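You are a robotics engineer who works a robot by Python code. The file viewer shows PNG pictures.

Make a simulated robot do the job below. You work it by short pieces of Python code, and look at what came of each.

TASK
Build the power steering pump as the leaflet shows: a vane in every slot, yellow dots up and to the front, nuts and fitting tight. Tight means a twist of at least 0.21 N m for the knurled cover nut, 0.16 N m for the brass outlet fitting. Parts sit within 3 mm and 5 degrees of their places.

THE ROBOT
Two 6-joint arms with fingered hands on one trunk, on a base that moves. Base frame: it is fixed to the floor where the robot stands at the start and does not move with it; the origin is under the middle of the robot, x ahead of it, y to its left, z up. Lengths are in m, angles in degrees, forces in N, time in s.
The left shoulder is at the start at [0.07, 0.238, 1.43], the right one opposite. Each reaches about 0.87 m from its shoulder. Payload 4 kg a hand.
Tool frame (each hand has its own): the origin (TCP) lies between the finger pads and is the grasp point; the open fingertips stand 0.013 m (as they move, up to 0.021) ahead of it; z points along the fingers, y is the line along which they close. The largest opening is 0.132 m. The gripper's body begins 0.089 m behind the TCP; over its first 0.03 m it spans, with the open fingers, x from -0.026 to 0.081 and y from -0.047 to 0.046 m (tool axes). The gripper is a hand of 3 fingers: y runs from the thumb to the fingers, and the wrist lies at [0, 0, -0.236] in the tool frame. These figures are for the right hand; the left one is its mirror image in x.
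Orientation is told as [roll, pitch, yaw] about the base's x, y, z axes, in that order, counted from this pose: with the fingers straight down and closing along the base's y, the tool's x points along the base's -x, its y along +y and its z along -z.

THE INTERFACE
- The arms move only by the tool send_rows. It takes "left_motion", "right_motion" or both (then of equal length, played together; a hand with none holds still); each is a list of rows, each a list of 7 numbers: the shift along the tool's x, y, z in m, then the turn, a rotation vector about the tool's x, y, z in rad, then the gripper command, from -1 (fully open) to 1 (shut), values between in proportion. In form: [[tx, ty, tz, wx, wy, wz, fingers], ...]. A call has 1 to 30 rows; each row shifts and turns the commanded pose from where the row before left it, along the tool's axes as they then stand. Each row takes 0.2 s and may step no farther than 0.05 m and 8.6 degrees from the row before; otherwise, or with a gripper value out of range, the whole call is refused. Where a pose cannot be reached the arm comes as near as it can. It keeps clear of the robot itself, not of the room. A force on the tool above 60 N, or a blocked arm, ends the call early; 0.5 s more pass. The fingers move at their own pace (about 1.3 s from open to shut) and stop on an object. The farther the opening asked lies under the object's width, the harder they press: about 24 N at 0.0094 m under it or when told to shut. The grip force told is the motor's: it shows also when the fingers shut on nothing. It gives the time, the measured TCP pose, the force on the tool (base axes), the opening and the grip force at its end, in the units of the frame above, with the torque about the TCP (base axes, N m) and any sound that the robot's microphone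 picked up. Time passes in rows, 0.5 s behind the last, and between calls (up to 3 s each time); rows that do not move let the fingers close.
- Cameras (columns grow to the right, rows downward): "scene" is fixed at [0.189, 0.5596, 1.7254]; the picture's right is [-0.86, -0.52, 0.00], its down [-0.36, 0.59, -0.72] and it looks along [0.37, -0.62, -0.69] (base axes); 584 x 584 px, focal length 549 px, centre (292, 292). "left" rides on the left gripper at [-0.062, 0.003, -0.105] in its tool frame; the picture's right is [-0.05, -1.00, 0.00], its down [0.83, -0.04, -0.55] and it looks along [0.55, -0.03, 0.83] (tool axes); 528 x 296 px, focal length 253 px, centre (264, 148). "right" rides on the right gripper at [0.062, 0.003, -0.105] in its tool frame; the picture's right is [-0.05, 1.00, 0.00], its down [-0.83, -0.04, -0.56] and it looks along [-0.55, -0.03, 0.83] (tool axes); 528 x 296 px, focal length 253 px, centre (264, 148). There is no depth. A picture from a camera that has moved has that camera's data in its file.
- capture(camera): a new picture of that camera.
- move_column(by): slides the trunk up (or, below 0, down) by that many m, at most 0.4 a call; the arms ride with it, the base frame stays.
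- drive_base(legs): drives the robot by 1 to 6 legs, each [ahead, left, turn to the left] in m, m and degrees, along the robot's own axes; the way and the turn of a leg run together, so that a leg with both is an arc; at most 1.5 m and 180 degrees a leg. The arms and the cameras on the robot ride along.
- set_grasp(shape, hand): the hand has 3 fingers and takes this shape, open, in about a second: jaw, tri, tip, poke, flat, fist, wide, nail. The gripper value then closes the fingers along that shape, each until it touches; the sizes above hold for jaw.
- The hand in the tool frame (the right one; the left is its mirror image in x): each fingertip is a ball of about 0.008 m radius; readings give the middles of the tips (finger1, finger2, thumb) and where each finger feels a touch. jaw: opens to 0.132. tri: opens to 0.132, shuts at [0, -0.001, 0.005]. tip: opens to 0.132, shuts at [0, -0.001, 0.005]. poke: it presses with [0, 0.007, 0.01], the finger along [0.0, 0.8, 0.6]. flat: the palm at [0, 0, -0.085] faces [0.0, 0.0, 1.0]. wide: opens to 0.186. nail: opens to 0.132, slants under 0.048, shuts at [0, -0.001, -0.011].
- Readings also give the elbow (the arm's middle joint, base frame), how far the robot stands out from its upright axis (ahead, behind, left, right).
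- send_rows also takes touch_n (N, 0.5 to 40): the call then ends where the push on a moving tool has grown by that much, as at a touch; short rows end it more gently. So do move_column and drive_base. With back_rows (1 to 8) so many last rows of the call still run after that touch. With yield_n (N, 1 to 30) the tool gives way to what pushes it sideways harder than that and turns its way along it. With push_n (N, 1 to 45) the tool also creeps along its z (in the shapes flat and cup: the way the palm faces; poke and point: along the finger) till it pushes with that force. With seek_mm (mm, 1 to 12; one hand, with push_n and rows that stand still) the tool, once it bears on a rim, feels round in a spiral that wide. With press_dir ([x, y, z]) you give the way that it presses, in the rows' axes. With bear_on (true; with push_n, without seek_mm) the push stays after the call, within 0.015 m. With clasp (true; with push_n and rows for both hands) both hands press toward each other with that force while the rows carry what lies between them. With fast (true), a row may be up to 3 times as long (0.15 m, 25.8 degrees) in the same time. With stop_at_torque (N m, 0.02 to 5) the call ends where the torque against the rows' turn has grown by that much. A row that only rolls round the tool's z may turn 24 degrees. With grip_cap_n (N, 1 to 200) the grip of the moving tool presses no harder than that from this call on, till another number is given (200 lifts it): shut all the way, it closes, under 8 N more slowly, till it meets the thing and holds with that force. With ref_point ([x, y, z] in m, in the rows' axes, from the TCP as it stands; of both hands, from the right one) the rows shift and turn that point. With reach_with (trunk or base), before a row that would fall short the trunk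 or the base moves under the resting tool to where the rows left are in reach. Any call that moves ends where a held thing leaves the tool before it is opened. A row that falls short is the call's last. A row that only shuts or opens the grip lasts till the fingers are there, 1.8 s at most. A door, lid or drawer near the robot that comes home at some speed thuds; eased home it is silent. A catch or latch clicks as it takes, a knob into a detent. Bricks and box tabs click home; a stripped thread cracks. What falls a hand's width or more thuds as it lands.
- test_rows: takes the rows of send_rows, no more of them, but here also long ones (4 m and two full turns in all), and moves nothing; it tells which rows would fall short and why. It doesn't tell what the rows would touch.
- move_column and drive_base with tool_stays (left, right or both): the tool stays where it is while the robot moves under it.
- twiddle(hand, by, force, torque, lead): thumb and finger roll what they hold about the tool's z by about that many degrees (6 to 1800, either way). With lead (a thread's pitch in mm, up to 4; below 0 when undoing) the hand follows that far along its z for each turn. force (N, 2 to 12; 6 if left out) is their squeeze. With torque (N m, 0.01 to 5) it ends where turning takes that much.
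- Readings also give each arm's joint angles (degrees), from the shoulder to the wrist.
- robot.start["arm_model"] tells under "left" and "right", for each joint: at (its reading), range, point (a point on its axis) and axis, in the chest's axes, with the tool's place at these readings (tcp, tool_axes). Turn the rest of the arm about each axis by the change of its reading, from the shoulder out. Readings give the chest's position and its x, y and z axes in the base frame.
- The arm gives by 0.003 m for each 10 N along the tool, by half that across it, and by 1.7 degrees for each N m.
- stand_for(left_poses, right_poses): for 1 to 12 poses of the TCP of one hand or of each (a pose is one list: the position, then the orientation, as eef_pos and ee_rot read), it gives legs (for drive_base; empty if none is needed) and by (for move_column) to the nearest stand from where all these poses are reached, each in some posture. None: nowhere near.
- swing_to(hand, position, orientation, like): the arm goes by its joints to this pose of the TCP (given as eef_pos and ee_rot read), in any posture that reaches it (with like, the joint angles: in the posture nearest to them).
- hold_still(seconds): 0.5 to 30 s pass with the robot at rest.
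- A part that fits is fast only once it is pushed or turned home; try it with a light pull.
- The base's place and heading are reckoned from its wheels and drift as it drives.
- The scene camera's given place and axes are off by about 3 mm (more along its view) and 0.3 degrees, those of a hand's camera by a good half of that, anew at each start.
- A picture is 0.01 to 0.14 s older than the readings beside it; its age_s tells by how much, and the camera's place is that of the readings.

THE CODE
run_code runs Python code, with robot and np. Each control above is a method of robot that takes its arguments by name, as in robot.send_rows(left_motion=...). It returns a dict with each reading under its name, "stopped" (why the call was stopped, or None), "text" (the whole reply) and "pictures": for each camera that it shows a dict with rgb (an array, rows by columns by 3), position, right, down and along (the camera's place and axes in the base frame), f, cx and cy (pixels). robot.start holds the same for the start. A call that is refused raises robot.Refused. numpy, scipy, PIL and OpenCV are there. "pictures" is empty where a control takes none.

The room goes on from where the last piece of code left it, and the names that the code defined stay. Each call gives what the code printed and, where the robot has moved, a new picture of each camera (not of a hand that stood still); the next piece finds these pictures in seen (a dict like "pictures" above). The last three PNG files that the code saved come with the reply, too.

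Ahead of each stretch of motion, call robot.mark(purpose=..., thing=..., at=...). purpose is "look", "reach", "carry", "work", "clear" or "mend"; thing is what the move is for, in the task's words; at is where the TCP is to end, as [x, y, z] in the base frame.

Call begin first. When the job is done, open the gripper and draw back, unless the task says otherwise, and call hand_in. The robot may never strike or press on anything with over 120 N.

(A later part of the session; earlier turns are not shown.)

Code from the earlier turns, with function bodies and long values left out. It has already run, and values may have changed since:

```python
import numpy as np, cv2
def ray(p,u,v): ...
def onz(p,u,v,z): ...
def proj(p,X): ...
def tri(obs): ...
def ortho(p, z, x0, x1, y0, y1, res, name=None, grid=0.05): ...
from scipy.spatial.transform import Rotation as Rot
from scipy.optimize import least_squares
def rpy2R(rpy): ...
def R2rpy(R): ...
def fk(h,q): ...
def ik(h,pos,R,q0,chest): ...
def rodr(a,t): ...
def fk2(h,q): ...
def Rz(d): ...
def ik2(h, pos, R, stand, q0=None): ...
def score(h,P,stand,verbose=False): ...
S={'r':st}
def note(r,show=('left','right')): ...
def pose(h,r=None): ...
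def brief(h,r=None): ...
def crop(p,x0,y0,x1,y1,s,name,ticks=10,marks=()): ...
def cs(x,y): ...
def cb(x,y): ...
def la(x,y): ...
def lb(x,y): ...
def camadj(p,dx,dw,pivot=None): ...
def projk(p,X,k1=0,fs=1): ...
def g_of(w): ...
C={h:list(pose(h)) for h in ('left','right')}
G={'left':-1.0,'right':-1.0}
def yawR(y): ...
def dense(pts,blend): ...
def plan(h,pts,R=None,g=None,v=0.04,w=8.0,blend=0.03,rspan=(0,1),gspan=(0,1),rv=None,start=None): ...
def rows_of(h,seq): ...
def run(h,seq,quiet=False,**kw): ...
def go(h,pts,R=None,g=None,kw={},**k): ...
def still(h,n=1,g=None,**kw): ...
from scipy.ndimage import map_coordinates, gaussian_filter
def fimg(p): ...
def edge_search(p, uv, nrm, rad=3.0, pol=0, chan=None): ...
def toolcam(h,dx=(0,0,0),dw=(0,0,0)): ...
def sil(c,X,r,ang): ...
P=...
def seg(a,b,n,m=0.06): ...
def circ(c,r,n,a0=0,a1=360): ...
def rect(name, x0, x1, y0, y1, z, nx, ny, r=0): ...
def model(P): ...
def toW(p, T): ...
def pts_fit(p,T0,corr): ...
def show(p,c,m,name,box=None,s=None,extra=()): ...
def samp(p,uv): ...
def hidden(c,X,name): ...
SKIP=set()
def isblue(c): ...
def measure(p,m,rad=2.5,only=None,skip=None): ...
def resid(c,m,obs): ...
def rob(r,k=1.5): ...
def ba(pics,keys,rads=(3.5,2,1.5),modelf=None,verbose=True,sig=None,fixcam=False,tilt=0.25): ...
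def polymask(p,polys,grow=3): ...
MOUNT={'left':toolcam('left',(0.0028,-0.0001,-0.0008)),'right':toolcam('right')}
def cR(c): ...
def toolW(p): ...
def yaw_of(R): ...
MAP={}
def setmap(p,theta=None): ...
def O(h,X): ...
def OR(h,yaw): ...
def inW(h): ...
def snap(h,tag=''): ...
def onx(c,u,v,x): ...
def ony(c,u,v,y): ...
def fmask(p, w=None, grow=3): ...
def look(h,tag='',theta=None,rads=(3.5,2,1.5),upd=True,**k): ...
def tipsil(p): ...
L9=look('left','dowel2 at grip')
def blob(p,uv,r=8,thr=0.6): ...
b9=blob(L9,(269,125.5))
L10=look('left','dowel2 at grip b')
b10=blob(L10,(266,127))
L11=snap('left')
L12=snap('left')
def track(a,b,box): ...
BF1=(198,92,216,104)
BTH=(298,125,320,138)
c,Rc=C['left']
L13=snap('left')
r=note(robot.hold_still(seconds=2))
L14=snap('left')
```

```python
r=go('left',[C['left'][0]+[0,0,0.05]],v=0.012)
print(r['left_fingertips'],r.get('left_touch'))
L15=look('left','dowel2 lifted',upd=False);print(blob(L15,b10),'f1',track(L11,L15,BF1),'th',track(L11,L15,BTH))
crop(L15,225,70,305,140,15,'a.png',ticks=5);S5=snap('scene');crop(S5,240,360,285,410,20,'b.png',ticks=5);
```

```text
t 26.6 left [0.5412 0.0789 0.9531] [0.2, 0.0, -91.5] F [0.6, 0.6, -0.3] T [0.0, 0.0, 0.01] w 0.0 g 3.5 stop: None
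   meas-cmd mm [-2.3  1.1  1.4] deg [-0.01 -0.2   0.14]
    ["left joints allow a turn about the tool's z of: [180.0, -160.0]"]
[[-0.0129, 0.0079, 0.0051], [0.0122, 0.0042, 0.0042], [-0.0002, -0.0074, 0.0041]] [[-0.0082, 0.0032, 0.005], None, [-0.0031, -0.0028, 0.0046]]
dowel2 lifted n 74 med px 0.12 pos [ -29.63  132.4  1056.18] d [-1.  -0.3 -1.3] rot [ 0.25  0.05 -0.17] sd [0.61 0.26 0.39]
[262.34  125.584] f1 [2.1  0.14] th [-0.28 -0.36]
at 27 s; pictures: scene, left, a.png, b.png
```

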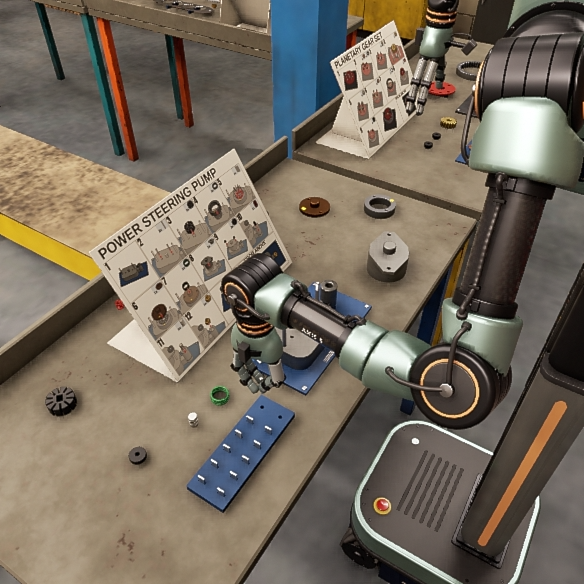

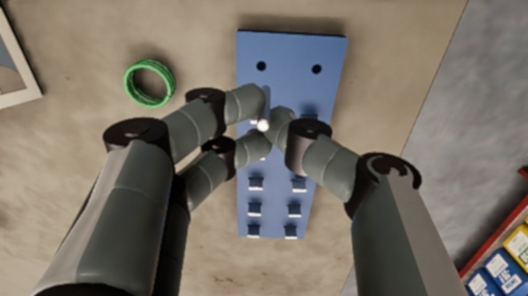

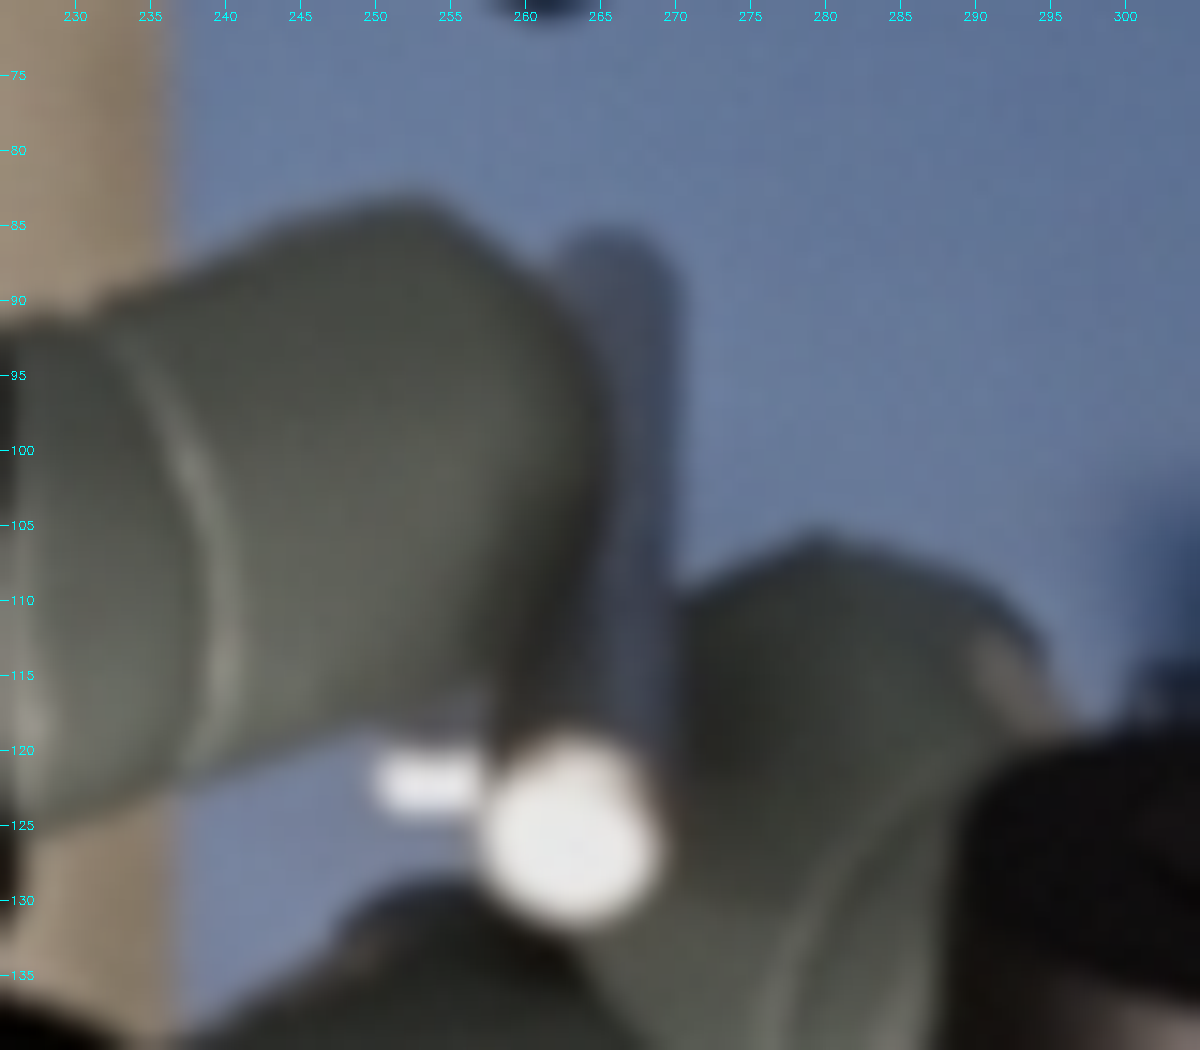

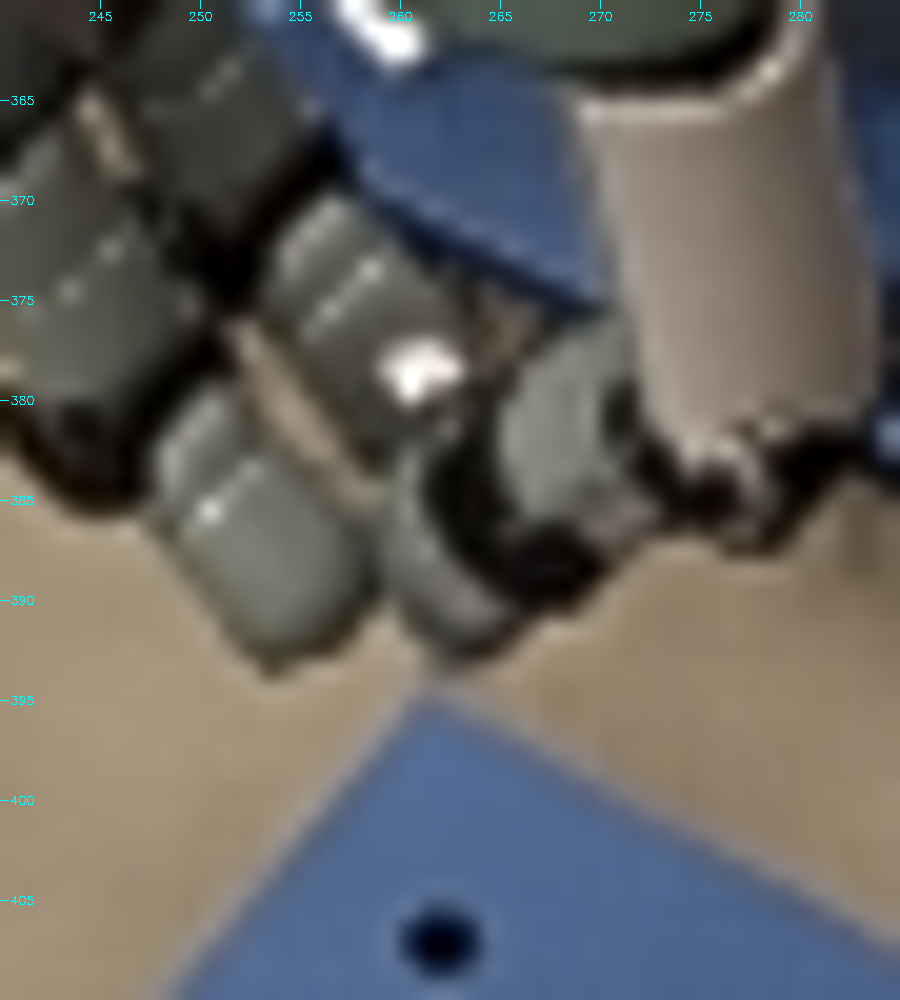

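```python
SKIP.add('dowelF')
mt=MOUNT['left']
top=onz(mt,262.8,125.3,-0.0091);bot=onz(mt,266.0,89.7,0.033);print(top,bot,np.degrees((bot-top)[:2]/0.042))
HR=np.array([0,-0.0343,P['fz']]);HL=np.array([0,0.0358,P['fz']])
setmap(L15,theta=-1.65)
def tcp_for(X,pt,yaw): return np.array(X)-yawR(yaw)@np.array(pt)
t1=tcp_for(HR+[0,0,0.012],bot,-75);print(t1)
r=go('left',[O('left',(-0.03,0.17,1.01)),O('left',(-0.022,0.04,1.01)),O('left',t1+[0,0,0.05]),O('left',t1)],OR('left',-75),v=0.035,rspan=(0.2,0.8),blend=0.035)
print(r['left_fingertips'],r.get('left_touch'))
L16=look('left','dowel2 over right hole',theta=-1.65);print(blob(L16,b10),'f1',track(L11,L16,BF1),'th',track(L11,L16,BTH))
show(L16,L16['W'],model(P),'a.png');crop(L16,225,55,305,140,13,'b.png',ticks=5,marks=[proj(L16['W'],circ(HR,0.0035,20,0,359)[0])]);
```

```text
[-0.0067  0.0007 -0.0091] [-0.0069 -0.001   0.033 ] [-0.3144 -2.2639]
tool in W [-32.36 192.06 950.63] [  0.15   0.25 -89.89] map -1.65 [ 570.27 -115.08    1.08]
[-0.0009 -0.0274  0.9521]
t 28.7 left [ 0.5537 -0.0895  1.0112] [-0.1, -0.1, -79.8] F [-0.4, -0.1, 0.2] T [-0.05, 0.0, 0.01] w 0.0 g 4.1 stop: None
   meas-cmd mm [-14.9  52.9  58. ] deg [-0.12  0.08 -3.15]
    ["left hand out of reach, approached as far as the arm can: row 7 (row 7: the arm would meet the robot's body; short by 0.012 m and 1.0 degrees)", "left joints allow a turn about the tool's z of: [170.0, -160.0]"]
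[[-0.0129, 0.0079, 0.0051], [0.0122, 0.0042, 0.0042], [-0.0002, -0.0074, 0.0041]] [[-0.0079, 0.0038, 0.0047], None, [-0.0028, -0.0003, 0.0045]]
dowel2 over right hole n 12 med px 0.14 pos [  12.17  -83.33 1059.64] d [-2.1  1.2  1.7] rot [ 0.02 -0.51 -0.25] sd [0.77 3.2  2.79]
tool in W [ -1.79 -26.11 953.63] [  0.4   -0.19 -78.4 ] map -1.65 [ 571.16 -116.37   -0.46]
[261.7328 125.3095] f1 [2.33 0.27] th [-0.18  0.05]
at 29 s; pictures: scene, left, a.png, b.png
```

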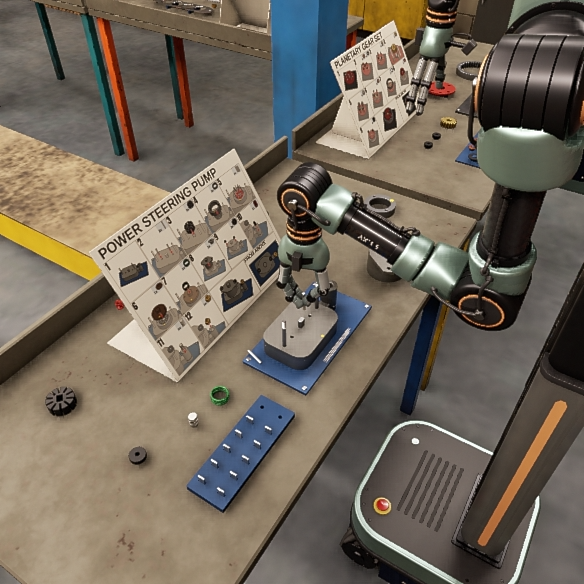

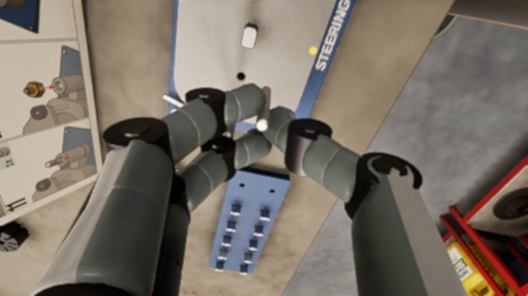

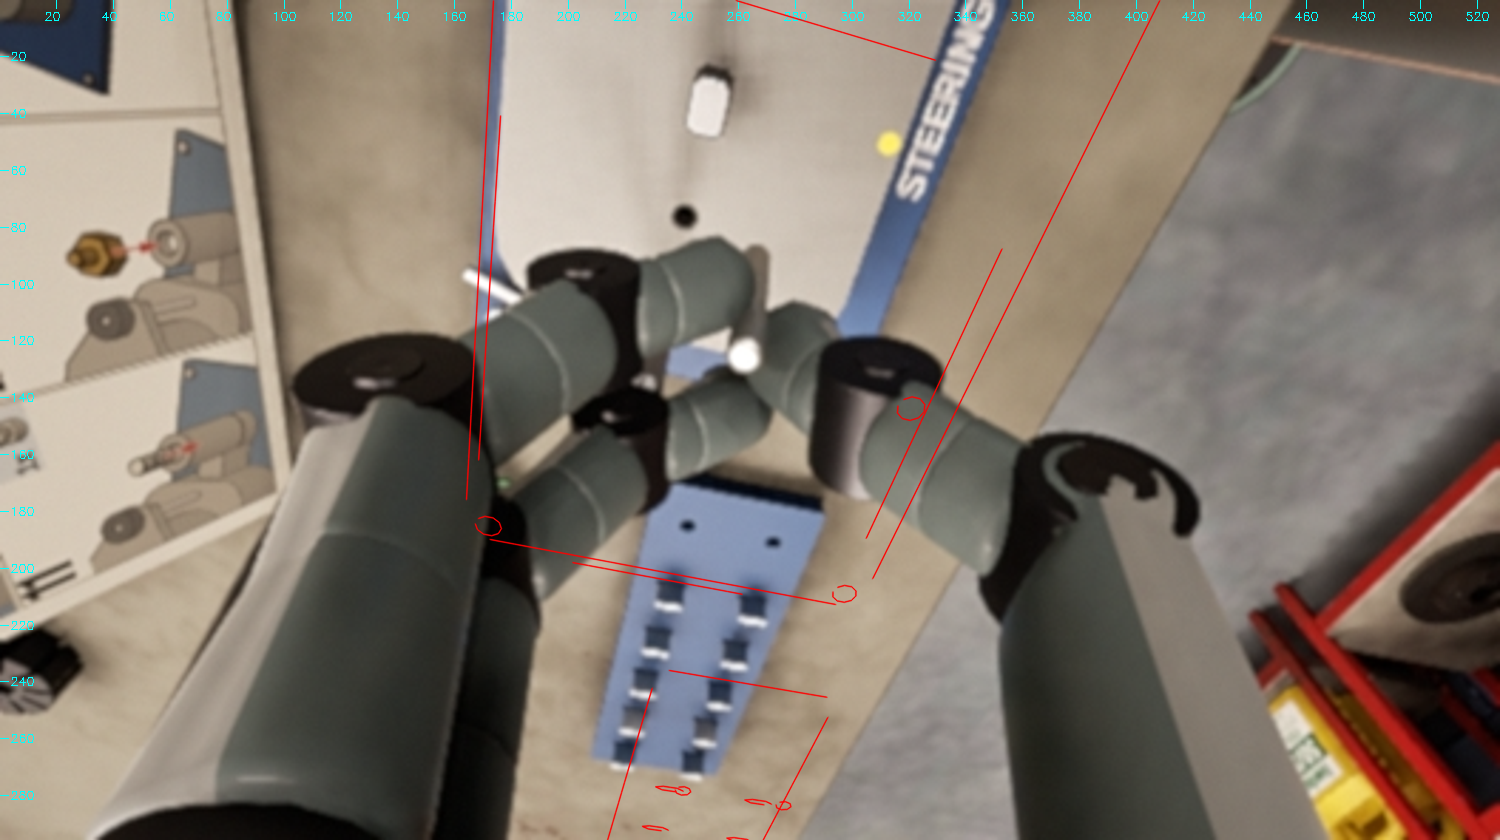

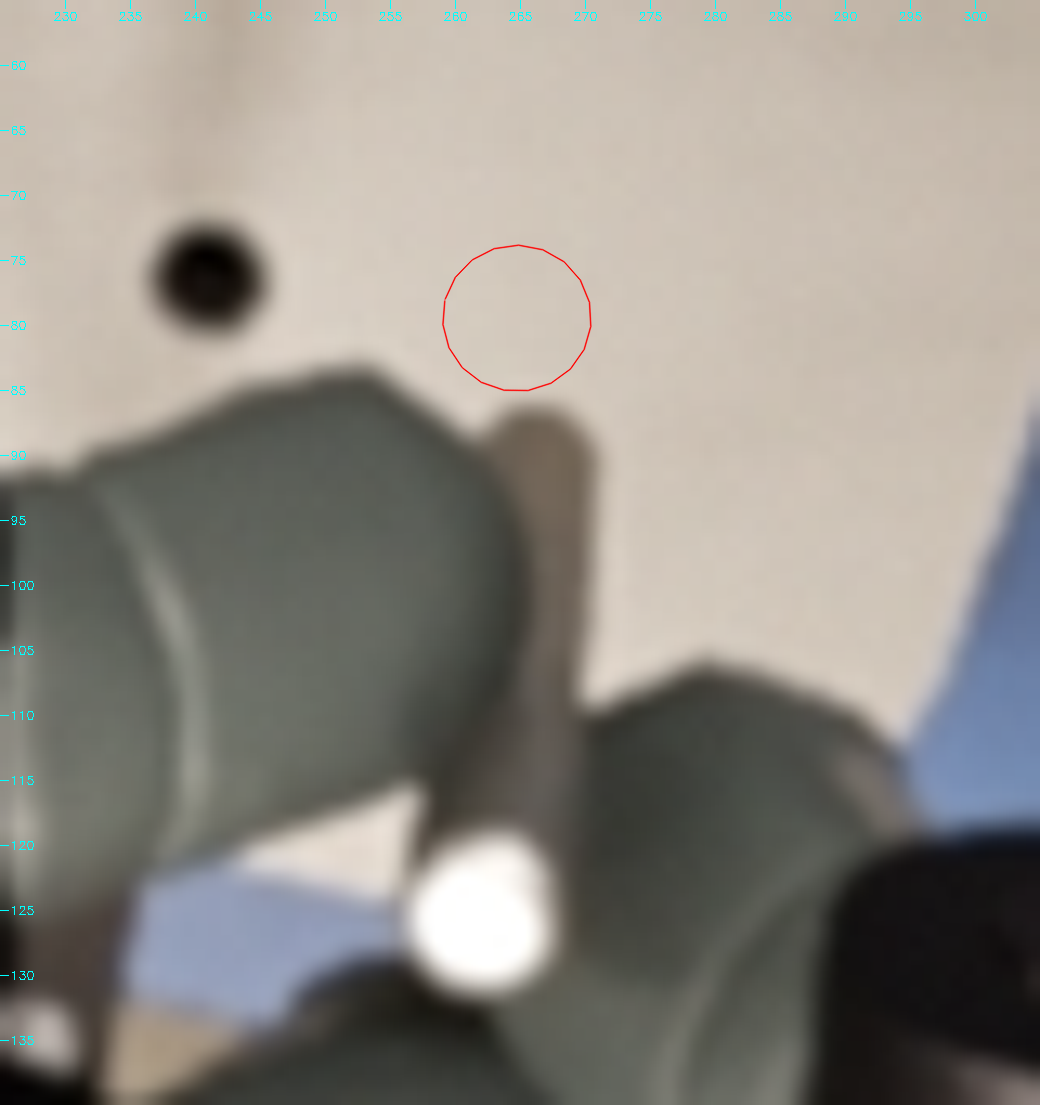

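```python
print(S['r']['left_joint angles'],S['r']['robot x, y, heading'],S['r']['chest position'])
C['left']=list(pose('left'))
MAP['left']=(-1.65,np.array([0.5703-0.002,-0.1151+0.001,0.0011+0.001]))
L17=look('left','short',theta=-1.65,rads=(6,3,1.5))
def test(h,seq):
    return robot.test_rows(**{h+'_motion':rows_of(h,seq)})['text']
def testp(h,X,yaw=None,R=None):
    return test(h,[(np.array(X),R if R is not None else (C[h][1] if yaw is None else yawR(yaw)),G[h])]).split('\n')[0]
for z in (0.93,0.96,1.0):
  for x in (0.55,0.60,0.65):
    for y in (-0.09,-0.11,-0.13,-0.15):
        q,e,mg,pts=ik2('left',(x,y,z),C['left'][1],(0.192,-0.2895,-0.5,1.489))
        print(x,y,z,q.round(0),testp('left',(x,y,z))[:150])
```

```text
[-8.4, -9.7, 0.0, 118.0, -9.9, -109.2, 6.0] [0.1886, -0.2891, -0.6] [0.1912, -0.29, 1.4887]
short n 141 med px 0.13 pos [   0.33  -34.21 1114.68] d [ 0.5 -1.3 -0.3] rot [ 0.2   0.36 -0.17] sd [0.31 0.18 0.14]
tool in W [ -15.29   23.33 1009.08] [ -0.41   0.17 -78.32] map -1.65 [ 568.31 -113.26    2.12]
0.55 -0.09 0.93 [-10.  -7.   0. 105.  -7. -95.   9.] every row is in reach
0.55 -0.11 0.93 [-11. -12.   0. 104. -11. -94.   8.] left hand would fall short: row 1 (row 1: the arm would meet the robot's body; short by 0.078 m and 0.0 degrees; no clear posture reaches the last pos
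0.55 -0.13 0.93 [-11. -16.   0. 104. -15. -93.   7.] left hand would fall short: row 1 (row 1: the arm would meet the robot's body; short by 0.089 m and 0.0 degrees; no clear posture reaches the last pos
0.55 -0.15 0.93 [-11. -20.   0. 103. -19. -91.   6.] left hand would fall short: row 1 (row 1: the arm would meet the robot's body; short by 0.1 m and 0.0 degrees; no clear posture reaches the last pose 
0.6 -0.09 0.93 [ -1.  -6.   0.  96.  -6. -95.  10.] every row is in reach
0.6 -0.11 0.93 [ -1. -10.   0.  96. -10. -94.  10.] every row is in reach
0.6 -0.13 0.93 [ -1. -13.   0.  95. -13. -93.  10.] left hand would fall short: row 1 (row 1: the arm would meet the robot's body; short by 0.099 m and 0.0 degrees; no clear posture reaches the last pos
0.6 -0.15 0.93 [ -1. -17.   0.  94. -16. -92.  10.] left hand would fall short: row 1 (row 1: the arm would meet the robot's body; short by 0.109 m and 0.0 degrees; no clear posture reaches the last pos
0.65 -0.09 0.93 [  8.  -5.   0.  86.  -5. -94.  11.] every row is in reach
0.65 -0.11 0.93 [  8.  -8.   0.  85.  -8. -93.  11.] every row is in reach
0.65 -0.13 0.93 [  8. -11.   0.  84. -11. -93.  12.] left hand would fall short: row 1 (row 1: the arm would meet the robot's body; short by 0.125 m and 0.0 degrees; no clear posture reaches the last pos
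0.65 -0.15 0.93 [  8. -14.   0.  83. -14. -92.  12.] left hand would fall short: row 1 (row 1: the arm would meet the robot's body; short by 0.137 m and 0.0 degrees; no clear posture reaches the last pos
0.55 -0.09 0.96 [ -10.   -8.    0.  110.   -8. -100.    8.] every row is in reach
0.55 -0.11 0.96 [-10. -13.   0. 110. -13. -99.   6.] left hand would fall short: row 1 (row 1: the arm would meet the robot's body; short by 0.053 m and 0.0 degrees; no clear posture reaches the last pos
0.55 -0.13 0.96 [-11. -18.   0. 109. -17. -98.   5.] left hand would fall short: row 1 (row 1: the arm would meet the robot's body; short by 0.064 m and 0.0 degrees; no clear posture reaches the last pos
0.55 -0.15 0.96 [-11. -22.   0. 108. -22. -96.   4.] left hand would fall short: row 1 (row 1: the arm would meet the robot's body; short by 0.079 m and 0.0 degrees; no clear posture reaches the last pos
0.6 -0.09 0.96 [  -1.   -7.    0.  101.   -7. -100.    9.] every row is in reach
0.6 -0.11 0.96 [ -1. -11.   0. 101. -11. -99.   9.] left hand would fall short: row 1 (row 1: the arm would meet the robot's body; short by 0.063 m and 0.0 degrees; no clear posture reaches the last pos
0.6 -0.13 0.96 [ -1. -15.   0. 100. -15. -99.   8.] left hand would fall short: row 1 (row 1: the arm would meet the robot's body; short by 0.078 m and 0.0 degrees; no clear posture reaches the last pos
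0.6 -0.15 0.96 [ -1. -18.   0.  99. -18. -97.   8.] left hand would fall short: row 1 (row 1: the arm would meet the robot's body; short by 0.09 m and 0.0 degrees; no clear posture reaches the last pose
0.65 -0.09 0.96 [  8.  -6.   0.  91.  -5. -99.  11.] every row is in reach
0.65 -0.11 0.96 [  8.  -9.   0.  91.  -9. -98.  11.] every row is in reach
0.65 -0.13 0.96 [  8. -12.   0.  90. -12. -98.  11.] left hand would fall short: row 1 (row 1: the arm would meet the robot's body; short by 0.111 m and 0.0 degrees; no clear posture reaches the last pos
0.65 -0.15 0.96 [  8. -15.   0.  89. -15. -97.  11.] left hand would fall short: row 1 (row 1: the arm would meet the robot's body; short by 0.123 m and 0.0 degrees; no clear posture reaches the last pos
0.55 -0.09 1.0 [  -9.  -10.    0.  116.  -10. -107.    6.] every row is in reach
0.55 -0.11 1.0 [ -10.  -15.    0.  116.  -15. -106.    4.] left hand would fall short: row 1 (row 1: the arm would meet the robot's body; short by 0.023 m and 0.0 degrees; no clear posture reaches the last pos
0.55 -0.13 1.0 [ -10.  -20.    0.  115.  -21. -104.    2.] left hand would fall short: row 1 (row 1: the arm would meet the robot's body; short by 0.042 m and 0.0 degrees; no clear posture reaches the last pos
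0.55 -0.15 1.0 [ -10.  -26.    0.  114.  -26. -102.    0.] left hand would fall short: row 1 (row 1: the arm would meet the robot's body; short by 0.061 m and 0.0 degrees; no clear posture reaches the last pos
0.6 -0.09 1.0 [  -0.   -8.    0.  107.   -8. -107.    8.] every row is in reach
0.6 -0.11 1.0 [  -0.  -12.    0.  107.  -12. -106.    7.] left hand would fall short: row 1 (row 1: the arm would meet the robot's body; short by 0.049 m and 0.0 degrees; no clear posture reaches the last pos
0.6 -0.13 1.0 [  -1.  -16.    0.  106.  -17. -105.    6.] left hand would fall short: row 1 (row 1: the arm would meet the robot's body; short by 0.061 m and 0.0 degrees; no clear posture reaches the last pos
0.6 -0.15 1.0 [  -1.  -21.    0.  105.  -21. -104.    5.] left hand would fall short: row 1 (row 1: the arm would meet the robot's body; short by 0.077 m and 0.0 degrees; no clear posture reaches the last pos
0.65 -0.09 1.0 [   9.   -6.    0.   97.   -6. -106.   10.] every row is in reach
0.65 -0.11 1.0 [   9.  -10.    0.   97.  -10. -105.   10.] left hand would fall short: row 1 (row 1: the arm would meet the robot's body; short by 0.031 m and 0.0 degrees; another posture of the arm reaches th
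0.65 -0.13 1.0 [   9.  -13.    0.   96.  -14. -105.    9.] left hand would fall short: row 1 (row 1: the arm would meet the robot's body; short by 0.102 m and 0.0 degrees; no clear posture reaches the last pos
0.65 -0.15 1.0 [   9.  -17.    0.   95.  -17. -104.    9.] left hand would fall short: row 1 (row 1: the arm would meet the robot's body; short by 0.113 m and 0.0 degrees; no clear posture reaches the last pos
at 29 s; pictures: scene
```

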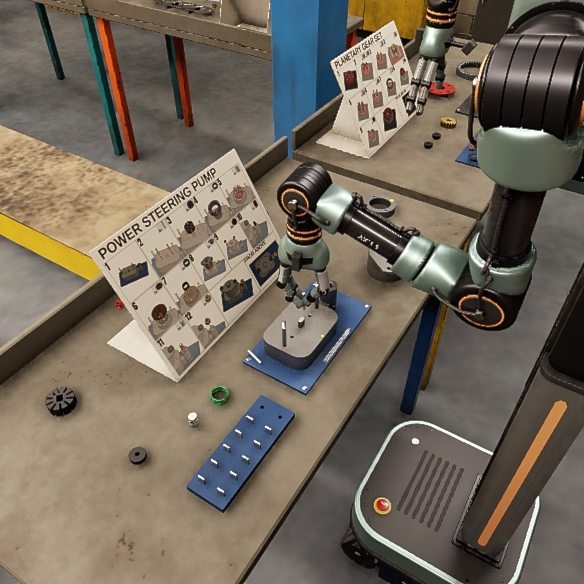

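```python
def run(h,seq,quiet=False,check=True,**kw):
    for i in range(0,len(seq),30):
        part=seq[i:i+30];rows=rows_of(h,part)
        if check:
            t=robot.test_rows(**{h+'_motion':rows})['text']
            if not t.startswith('every row'): raise RuntimeError(t)
        r=note(robot.send_rows(**{h+'_motion':rows},**kw))
        G[h]=part[-1][2];short='out of reach' in r['text']
        if r['stopped'] or short or 'push_n' in kw or 'yield_n' in kw:
            C[h]=[pose(h)[0]-BIASC[h],pose(h)[1] if (short or 'stop_at_torque' in kw) else part[-1][1]]
            if r['stopped'] or short: break
        else:
            C[h]=[part[-1][0],part[-1][1]];BIASC[h]=0.5*BIASC[h]+0.5*(pose(h)[0]-C[h][0])
    if not quiet:
        brief(h);print('   meas-cmd mm',((pose(h)[0]-C[h][0])*1000).round(1),'deg',np.degrees(Rot.from_matrix(pose(h)[1]@C[h][1].T).as_rotvec()).round(2),'q',r[h+'_joint angles'])
        extra=[l for l in r['text'].split('\n') if not l.startswith(('time_s','left_','right_','trunk travel','robot x','stands out','chest ','left joints allow','right joints allow'))]
        if extra: print('   ',extra)
    return r
BIASC={'left':np.zeros(3),'right':np.zeros(3)}
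def resync():
    for h in ('left','right'): C[h]=list(pose(h));BIASC[h]=np.zeros(3)
def drive(legs,**kw):
    r=note(robot.drive_base(legs=legs,**kw));resync()
    print('base',r['robot x, y, heading'],'chest',r['chest position'],'stop',r['stopped']);brief('left');brief('right')
    extra=[l for l in r['text'].split('\n') if not l.startswith(('time_s','left_','right_','trunk travel','robot x','stands out','chest ','left joints allow','right joints allow'))]
    if extra: print('   ',extra)
    return r
def reloc(p,span=0.02,ang=2.0,only=('plate','tray','face','dot','tower')):
    # coarse search of the base drift (x, y, heading) on edge strength
    im=gaussian_filter(fimg(p),(1,1,0));gy,gx=np.gradient(im,axis=(0,1))
    m=model(P);c=p['W'];X=[];T=[]
    for n,(a,b) in m.items():
        if n.startswith(only) and n not in SKIP:
            ok=~hidden(c,a,n)&(((a-c['position'])@c['along'])>0.03);X.append(a[ok]);T.append(b[ok])
    X=np.concatenate(X);T=np.concatenate(T);best=(-1,);H_,W_=im.shape[:2];pv=np.r_[c['position'][:2],0]
    for da in np.arange(-ang,ang+.01,0.5):
        cc=camadj(c,np.zeros(3),np.radians([0,0,da]));uv0=proj(cc,X);tg=proj(cc,X+T*1e-4)-uv0;tg/=np.linalg.norm(tg,axis=1)[:,None];nr=np.stack([-tg[:,1],tg[:,0]],1)
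        for dx in np.arange(-span,span+1e-6,0.001):
            dy=np.arange(-span,span+1e-6,0.001)
            uv=proj(cc,X[None]-np.stack([dy*0+dx,dy,dy*0],1)[:,None]);u=uv[...,0].astype(int);v=uv[...,1].astype(int)
            ok=(u>=0)&(u<W_)&(v>=0)&(v<H_);u=np.clip(u,0,W_-1);v=np.clip(v,0,H_-1);ok&=p['mask'][v,u]==0
            g=np.linalg.norm(gx[v,u]*nr[:,0,None]+gy[v,u]*nr[:,1,None],axis=-1);sc_=(np.minimum(g,0.08)*ok).sum(1);k=sc_.argmax()
            if sc_[k]>best[0]: best=(sc_[k],dx,dy[k],da)
    print('reloc',np.round(best,4));p['W']=camadj(c,np.array([best[1],best[2],0]),np.radians([0,0,best[3]]));p.pop('W0',None)
def look(h,tag='',theta=None,rads=(3.5,2,1.5),upd=True,re=0,**k):
    p=snap(h,tag);fmask(p);p['skip']=set(SKIP)
    if re: reloc(p,re)
    ba([p],[],rads=rads,**k)
    if upd: setmap(p,theta)
    return p
r=drive([[0,0,-12]],tool_stays='left');print(r['left_joint angles'],r.get('left_touch'))
L18=look('left','after turn',re=0.012);print(blob(L18,b10),'f1',track(L11,L18,BF1),'th',track(L11,L18,BTH))
show(L18,L18['W'],model(P),'a.png');
```

```text
base [0.1874, -0.2865, -12.9] chest [0.1911, -0.2907, 1.4894] stop None
t 30.9 left [ 0.5539 -0.0922  1.0113] [0.0, 0.1, -79.8] F [0.3, -0.2, -0.2] T [-0.01, -0.02, 0.0] w 0.0 g 4.2 stop: None
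t 30.9 right [ 0.4675 -0.6947  1.1995] [0.1, 0.1, -12.9] F [0.0, 0.5, -0.2] T [-0.01, -0.02, -0.01] w 0.132 g 0.0 stop: None
[-17.9, 13.2, 0.0, 126.0, 13.2, -107.1, 31.1] [[-0.0087, 0.0031, 0.0051], None, [-0.0033, -0.0003, 0.0041]]
reloc [ 5.9724 -0.001   0.003   0.5   ]
after turn n 149 med px 0.13 pos [   0.26  -34.93 1114.81] d [ 1.2 -1.  -0.1] rot [ 0.17  0.4  -0.43] sd [0.31 0.19 0.14]
tool in W [ -15.59   22.89 1009.39] [ -0.36   0.35 -78.08] map -1.72 [ 568.79 -115.55    1.91]
[261.753  125.3367] f1 [2.34 0.28] th [-0.09  0.1 ]
at 31 s; pictures: scene, right, a.png
```

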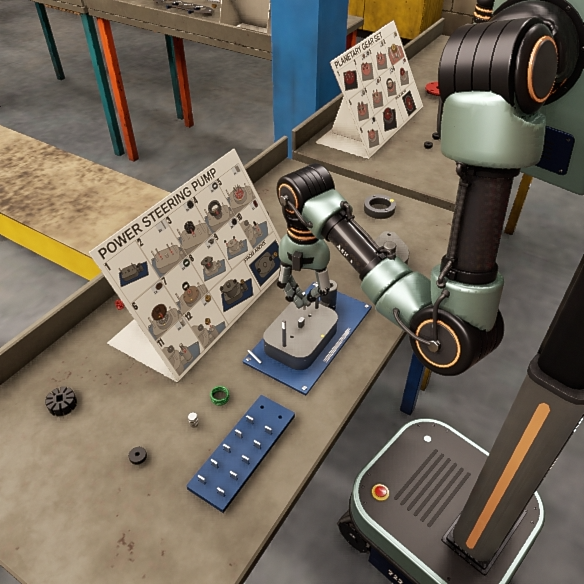

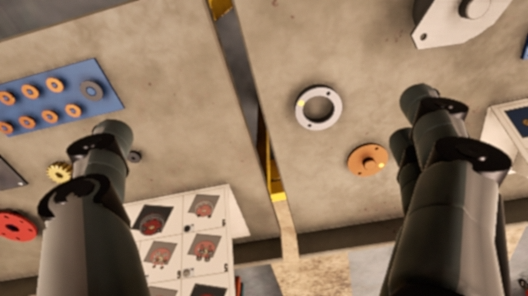

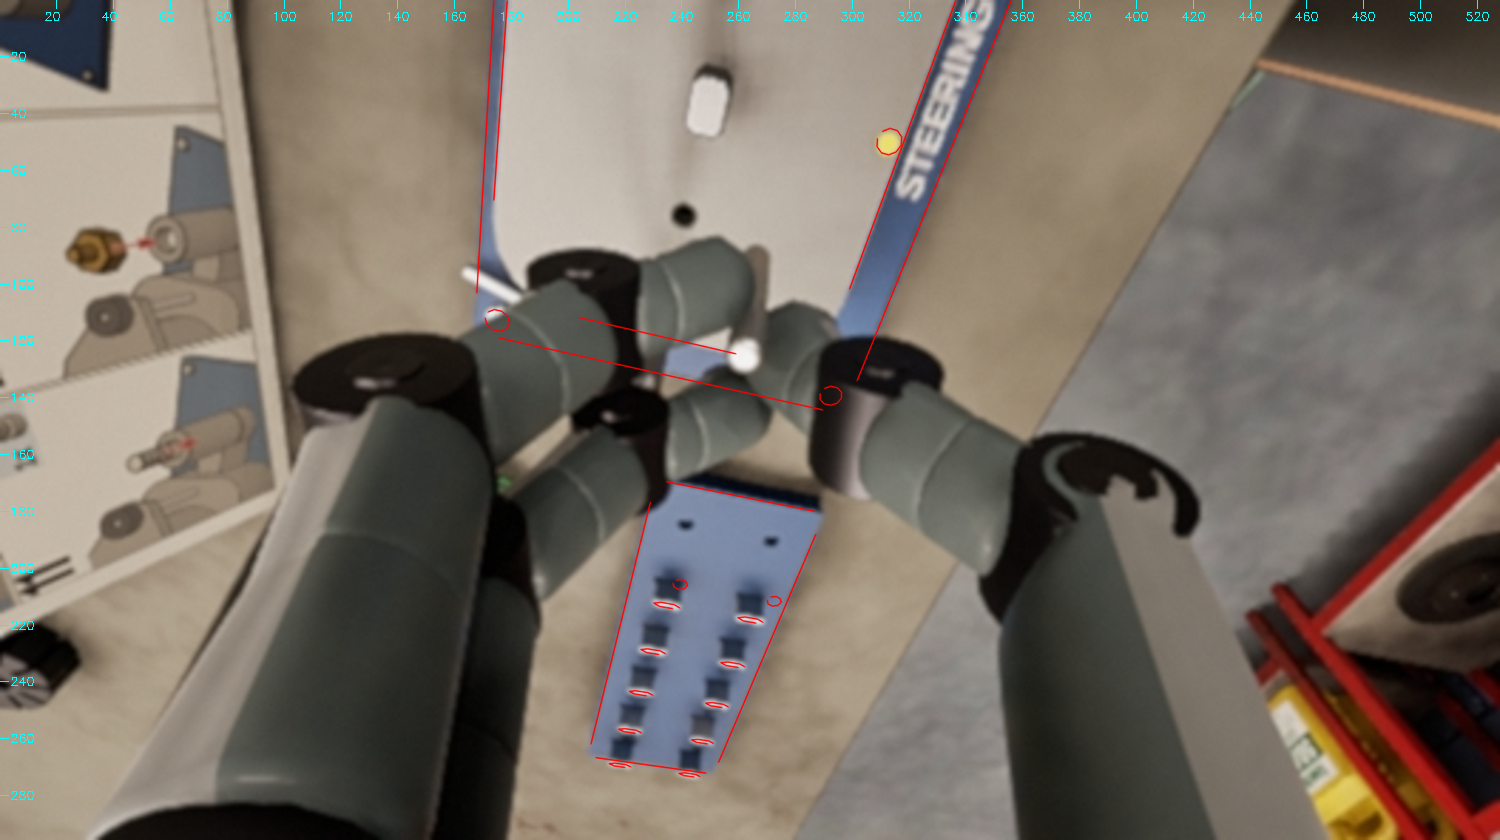

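```python
R2=snap('right','A turned')
def upright(axis,yaw):
    # tool orientation (in W) that makes the tool-frame axis point straight down
    R=yawR(yaw);a=R@(np.array(axis)/np.linalg.norm(axis));c=np.cross(a,[0,0,-1.])
    return Rot.from_rotvec(c/max(np.linalg.norm(c),1e-12)*np.arcsin(np.linalg.norm(c))).as_matrix()@R
def ORm(h,RW): return Rz(MAP[h][0])@RW
top=onz(mt,262.2,125.1,-0.0091);bot=onz(mt,266.0,90.5,0.033);print(top,bot)
RW=upright(bot-top,-75);t1=HR+[0,0,0.010]-RW@bot;print(t1,R2rpy(RW))
r=go('left',[O('left',t1+[0,0,0.04]),O('left',t1)],ORm('left',RW),v=0.025,rspan=(0,0.7),blend=0.025)
print(r['left_fingertips'],r.get('left_touch'))
L19=look('left','dowel2 over right hole');print(blob(L19,b10),'f1',track(L11,L19,BF1),'th',track(L11,L19,BTH))
show(L19,L19['W'],model(P),'a.png');crop(L19,225,55,305,140,13,'b.png',ticks=5,marks=[proj(L19['W'],circ(HR,0.0035,20,0,359)[0])]);
```

```text
[-0.0068  0.001  -0.0091] [-0.0064 -0.001   0.033 ]
[-0.0023 -0.028   0.95  ] [  2.6518  -0.4484 -75.0104]
t 32.3 left [ 0.5655 -0.1428  0.951 ] [2.4, -0.4, -76.8] F [0.2, 0.1, -0.3] T [0.01, 0.0, -0.04] w 0.0 g 3.9 stop: None
   meas-cmd mm [-0.2  0.6 -1. ] deg [-0.01  0.26 -0.07] q [-16.7, -3.5, 0.0, 114.7, -4.0, -95.5, 24.5]
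[[-0.0129, 0.0079, 0.0051], [0.0122, 0.0042, 0.0042], [-0.0002, -0.0074, 0.0041]] [[-0.0084, 0.0028, 0.0051], None, [-0.0026, -0.0009, 0.0038]]
dowel2 over right hole n 74 med px 0.12 pos [  11.25  -84.64 1055.6 ] d [-0.1  0.2 -0.7] rot [0.27 0.32 0.09] sd [0.38 0.1  0.2 ]
tool in W [ -3.   -27.27 949.72] [  2.16  -0.05 -74.99] map -1.75 [ 569.53 -116.28    2.24]
[261.7053 125.363 ] f1 [2.34 0.27] th [-0.04  0.2 ]
at 32 s; pictures: scene, left, a.png, b.png
```

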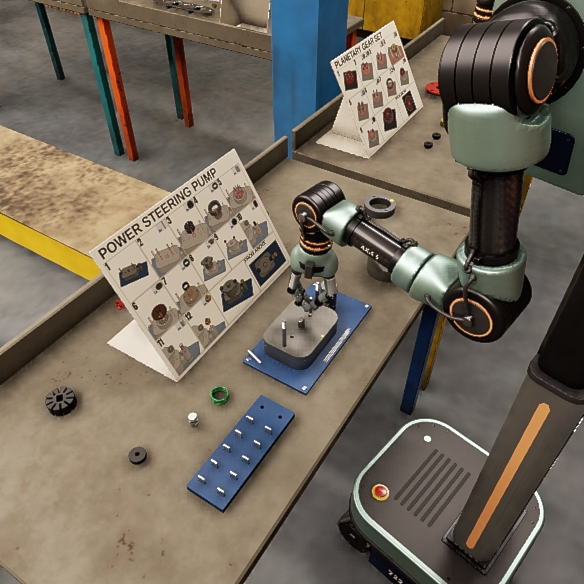

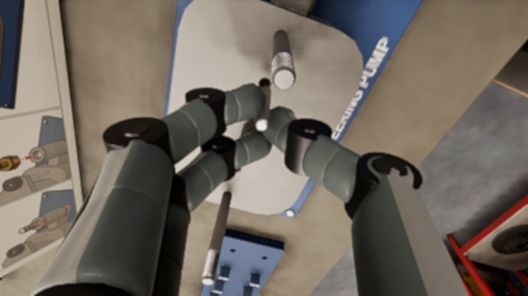

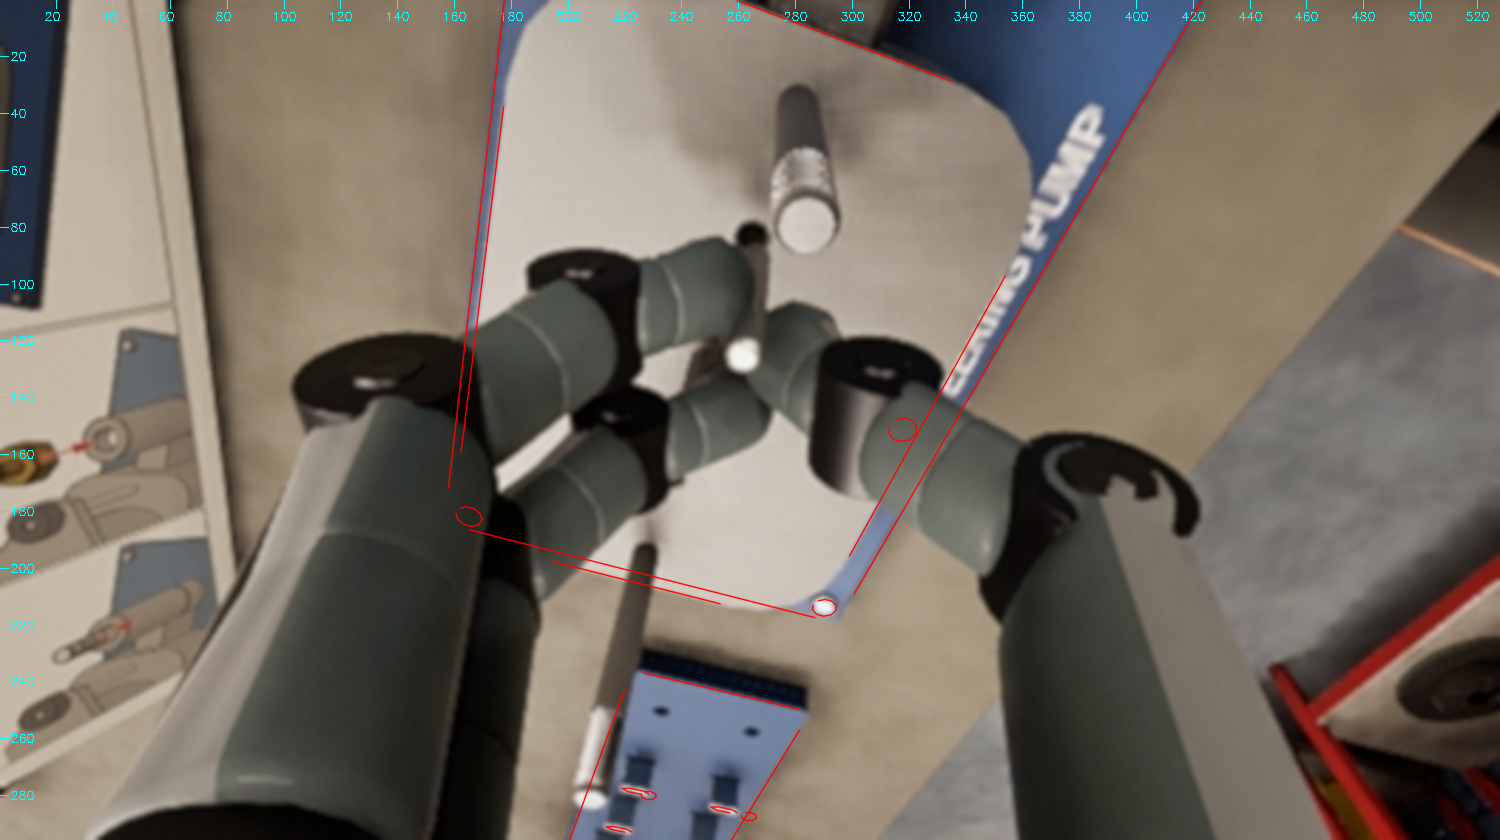

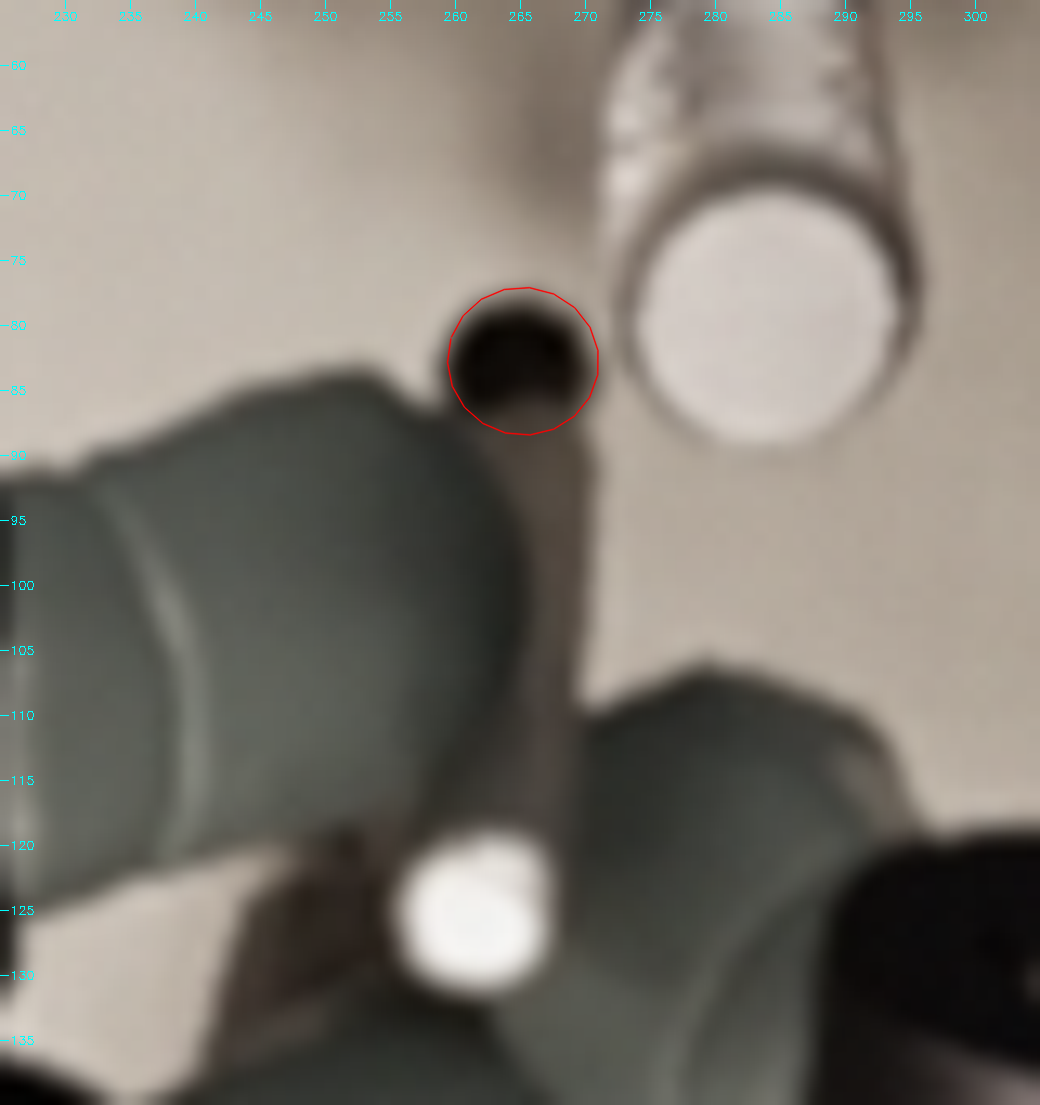

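```python
hole=onz(L19['W'],264.7,83.3,P['fz']);tp,tR=toolW(L19);b=tp+tR@bot;print(hole,b,hole-b)
d=np.r_[(hole-b)[:2],0];c=C['left'][0]+Rz(MAP['left'][0])@d
r=go('left',[c+[0,0,-0.004],c+[0,0,-0.0075]],v=0.004,blend=0.002)
L20=look('left','dowel2 at mouth',upd=False)
crop(L20,225,55,305,140,13,'b.png',ticks=5,marks=[proj(L20['W'],circ(hole,0.00335,20,0,359)[0])]);
tp,tR=toolW(L20);b=tp+tR@bot;print(b,hole-b)
```

```text
[ 0.0002 -0.0339  0.9071] [-0.0011 -0.0334  0.9167] [ 0.0013 -0.0005 -0.0096]
t 33.2 left [ 0.5687 -0.1442  0.9455] [2.5, -0.4, -76.7] F [-0.6, -0.5, -0.2] T [-0.02, -0.01, 0.0] w 0.0 g 3.8 stop: None
   meas-cmd mm [ 1.7 -0.2  1. ] deg [0.01 0.16 0.03] q [-16.3, -3.4, 0.0, 113.2, -3.9, -94.3, 24.7]
dowel2 at mouth n 71 med px 0.09 pos [  13.87  -85.65 1048.87] d [ 2.1 -1.   0.4] rot [ 0.25  0.38 -0.02] sd [0.31 0.09 0.15]
[ 0.0016 -0.0345  0.91  ] [-0.0014  0.0005 -0.0029]
at 33 s; pictures: scene, left, b.png
```

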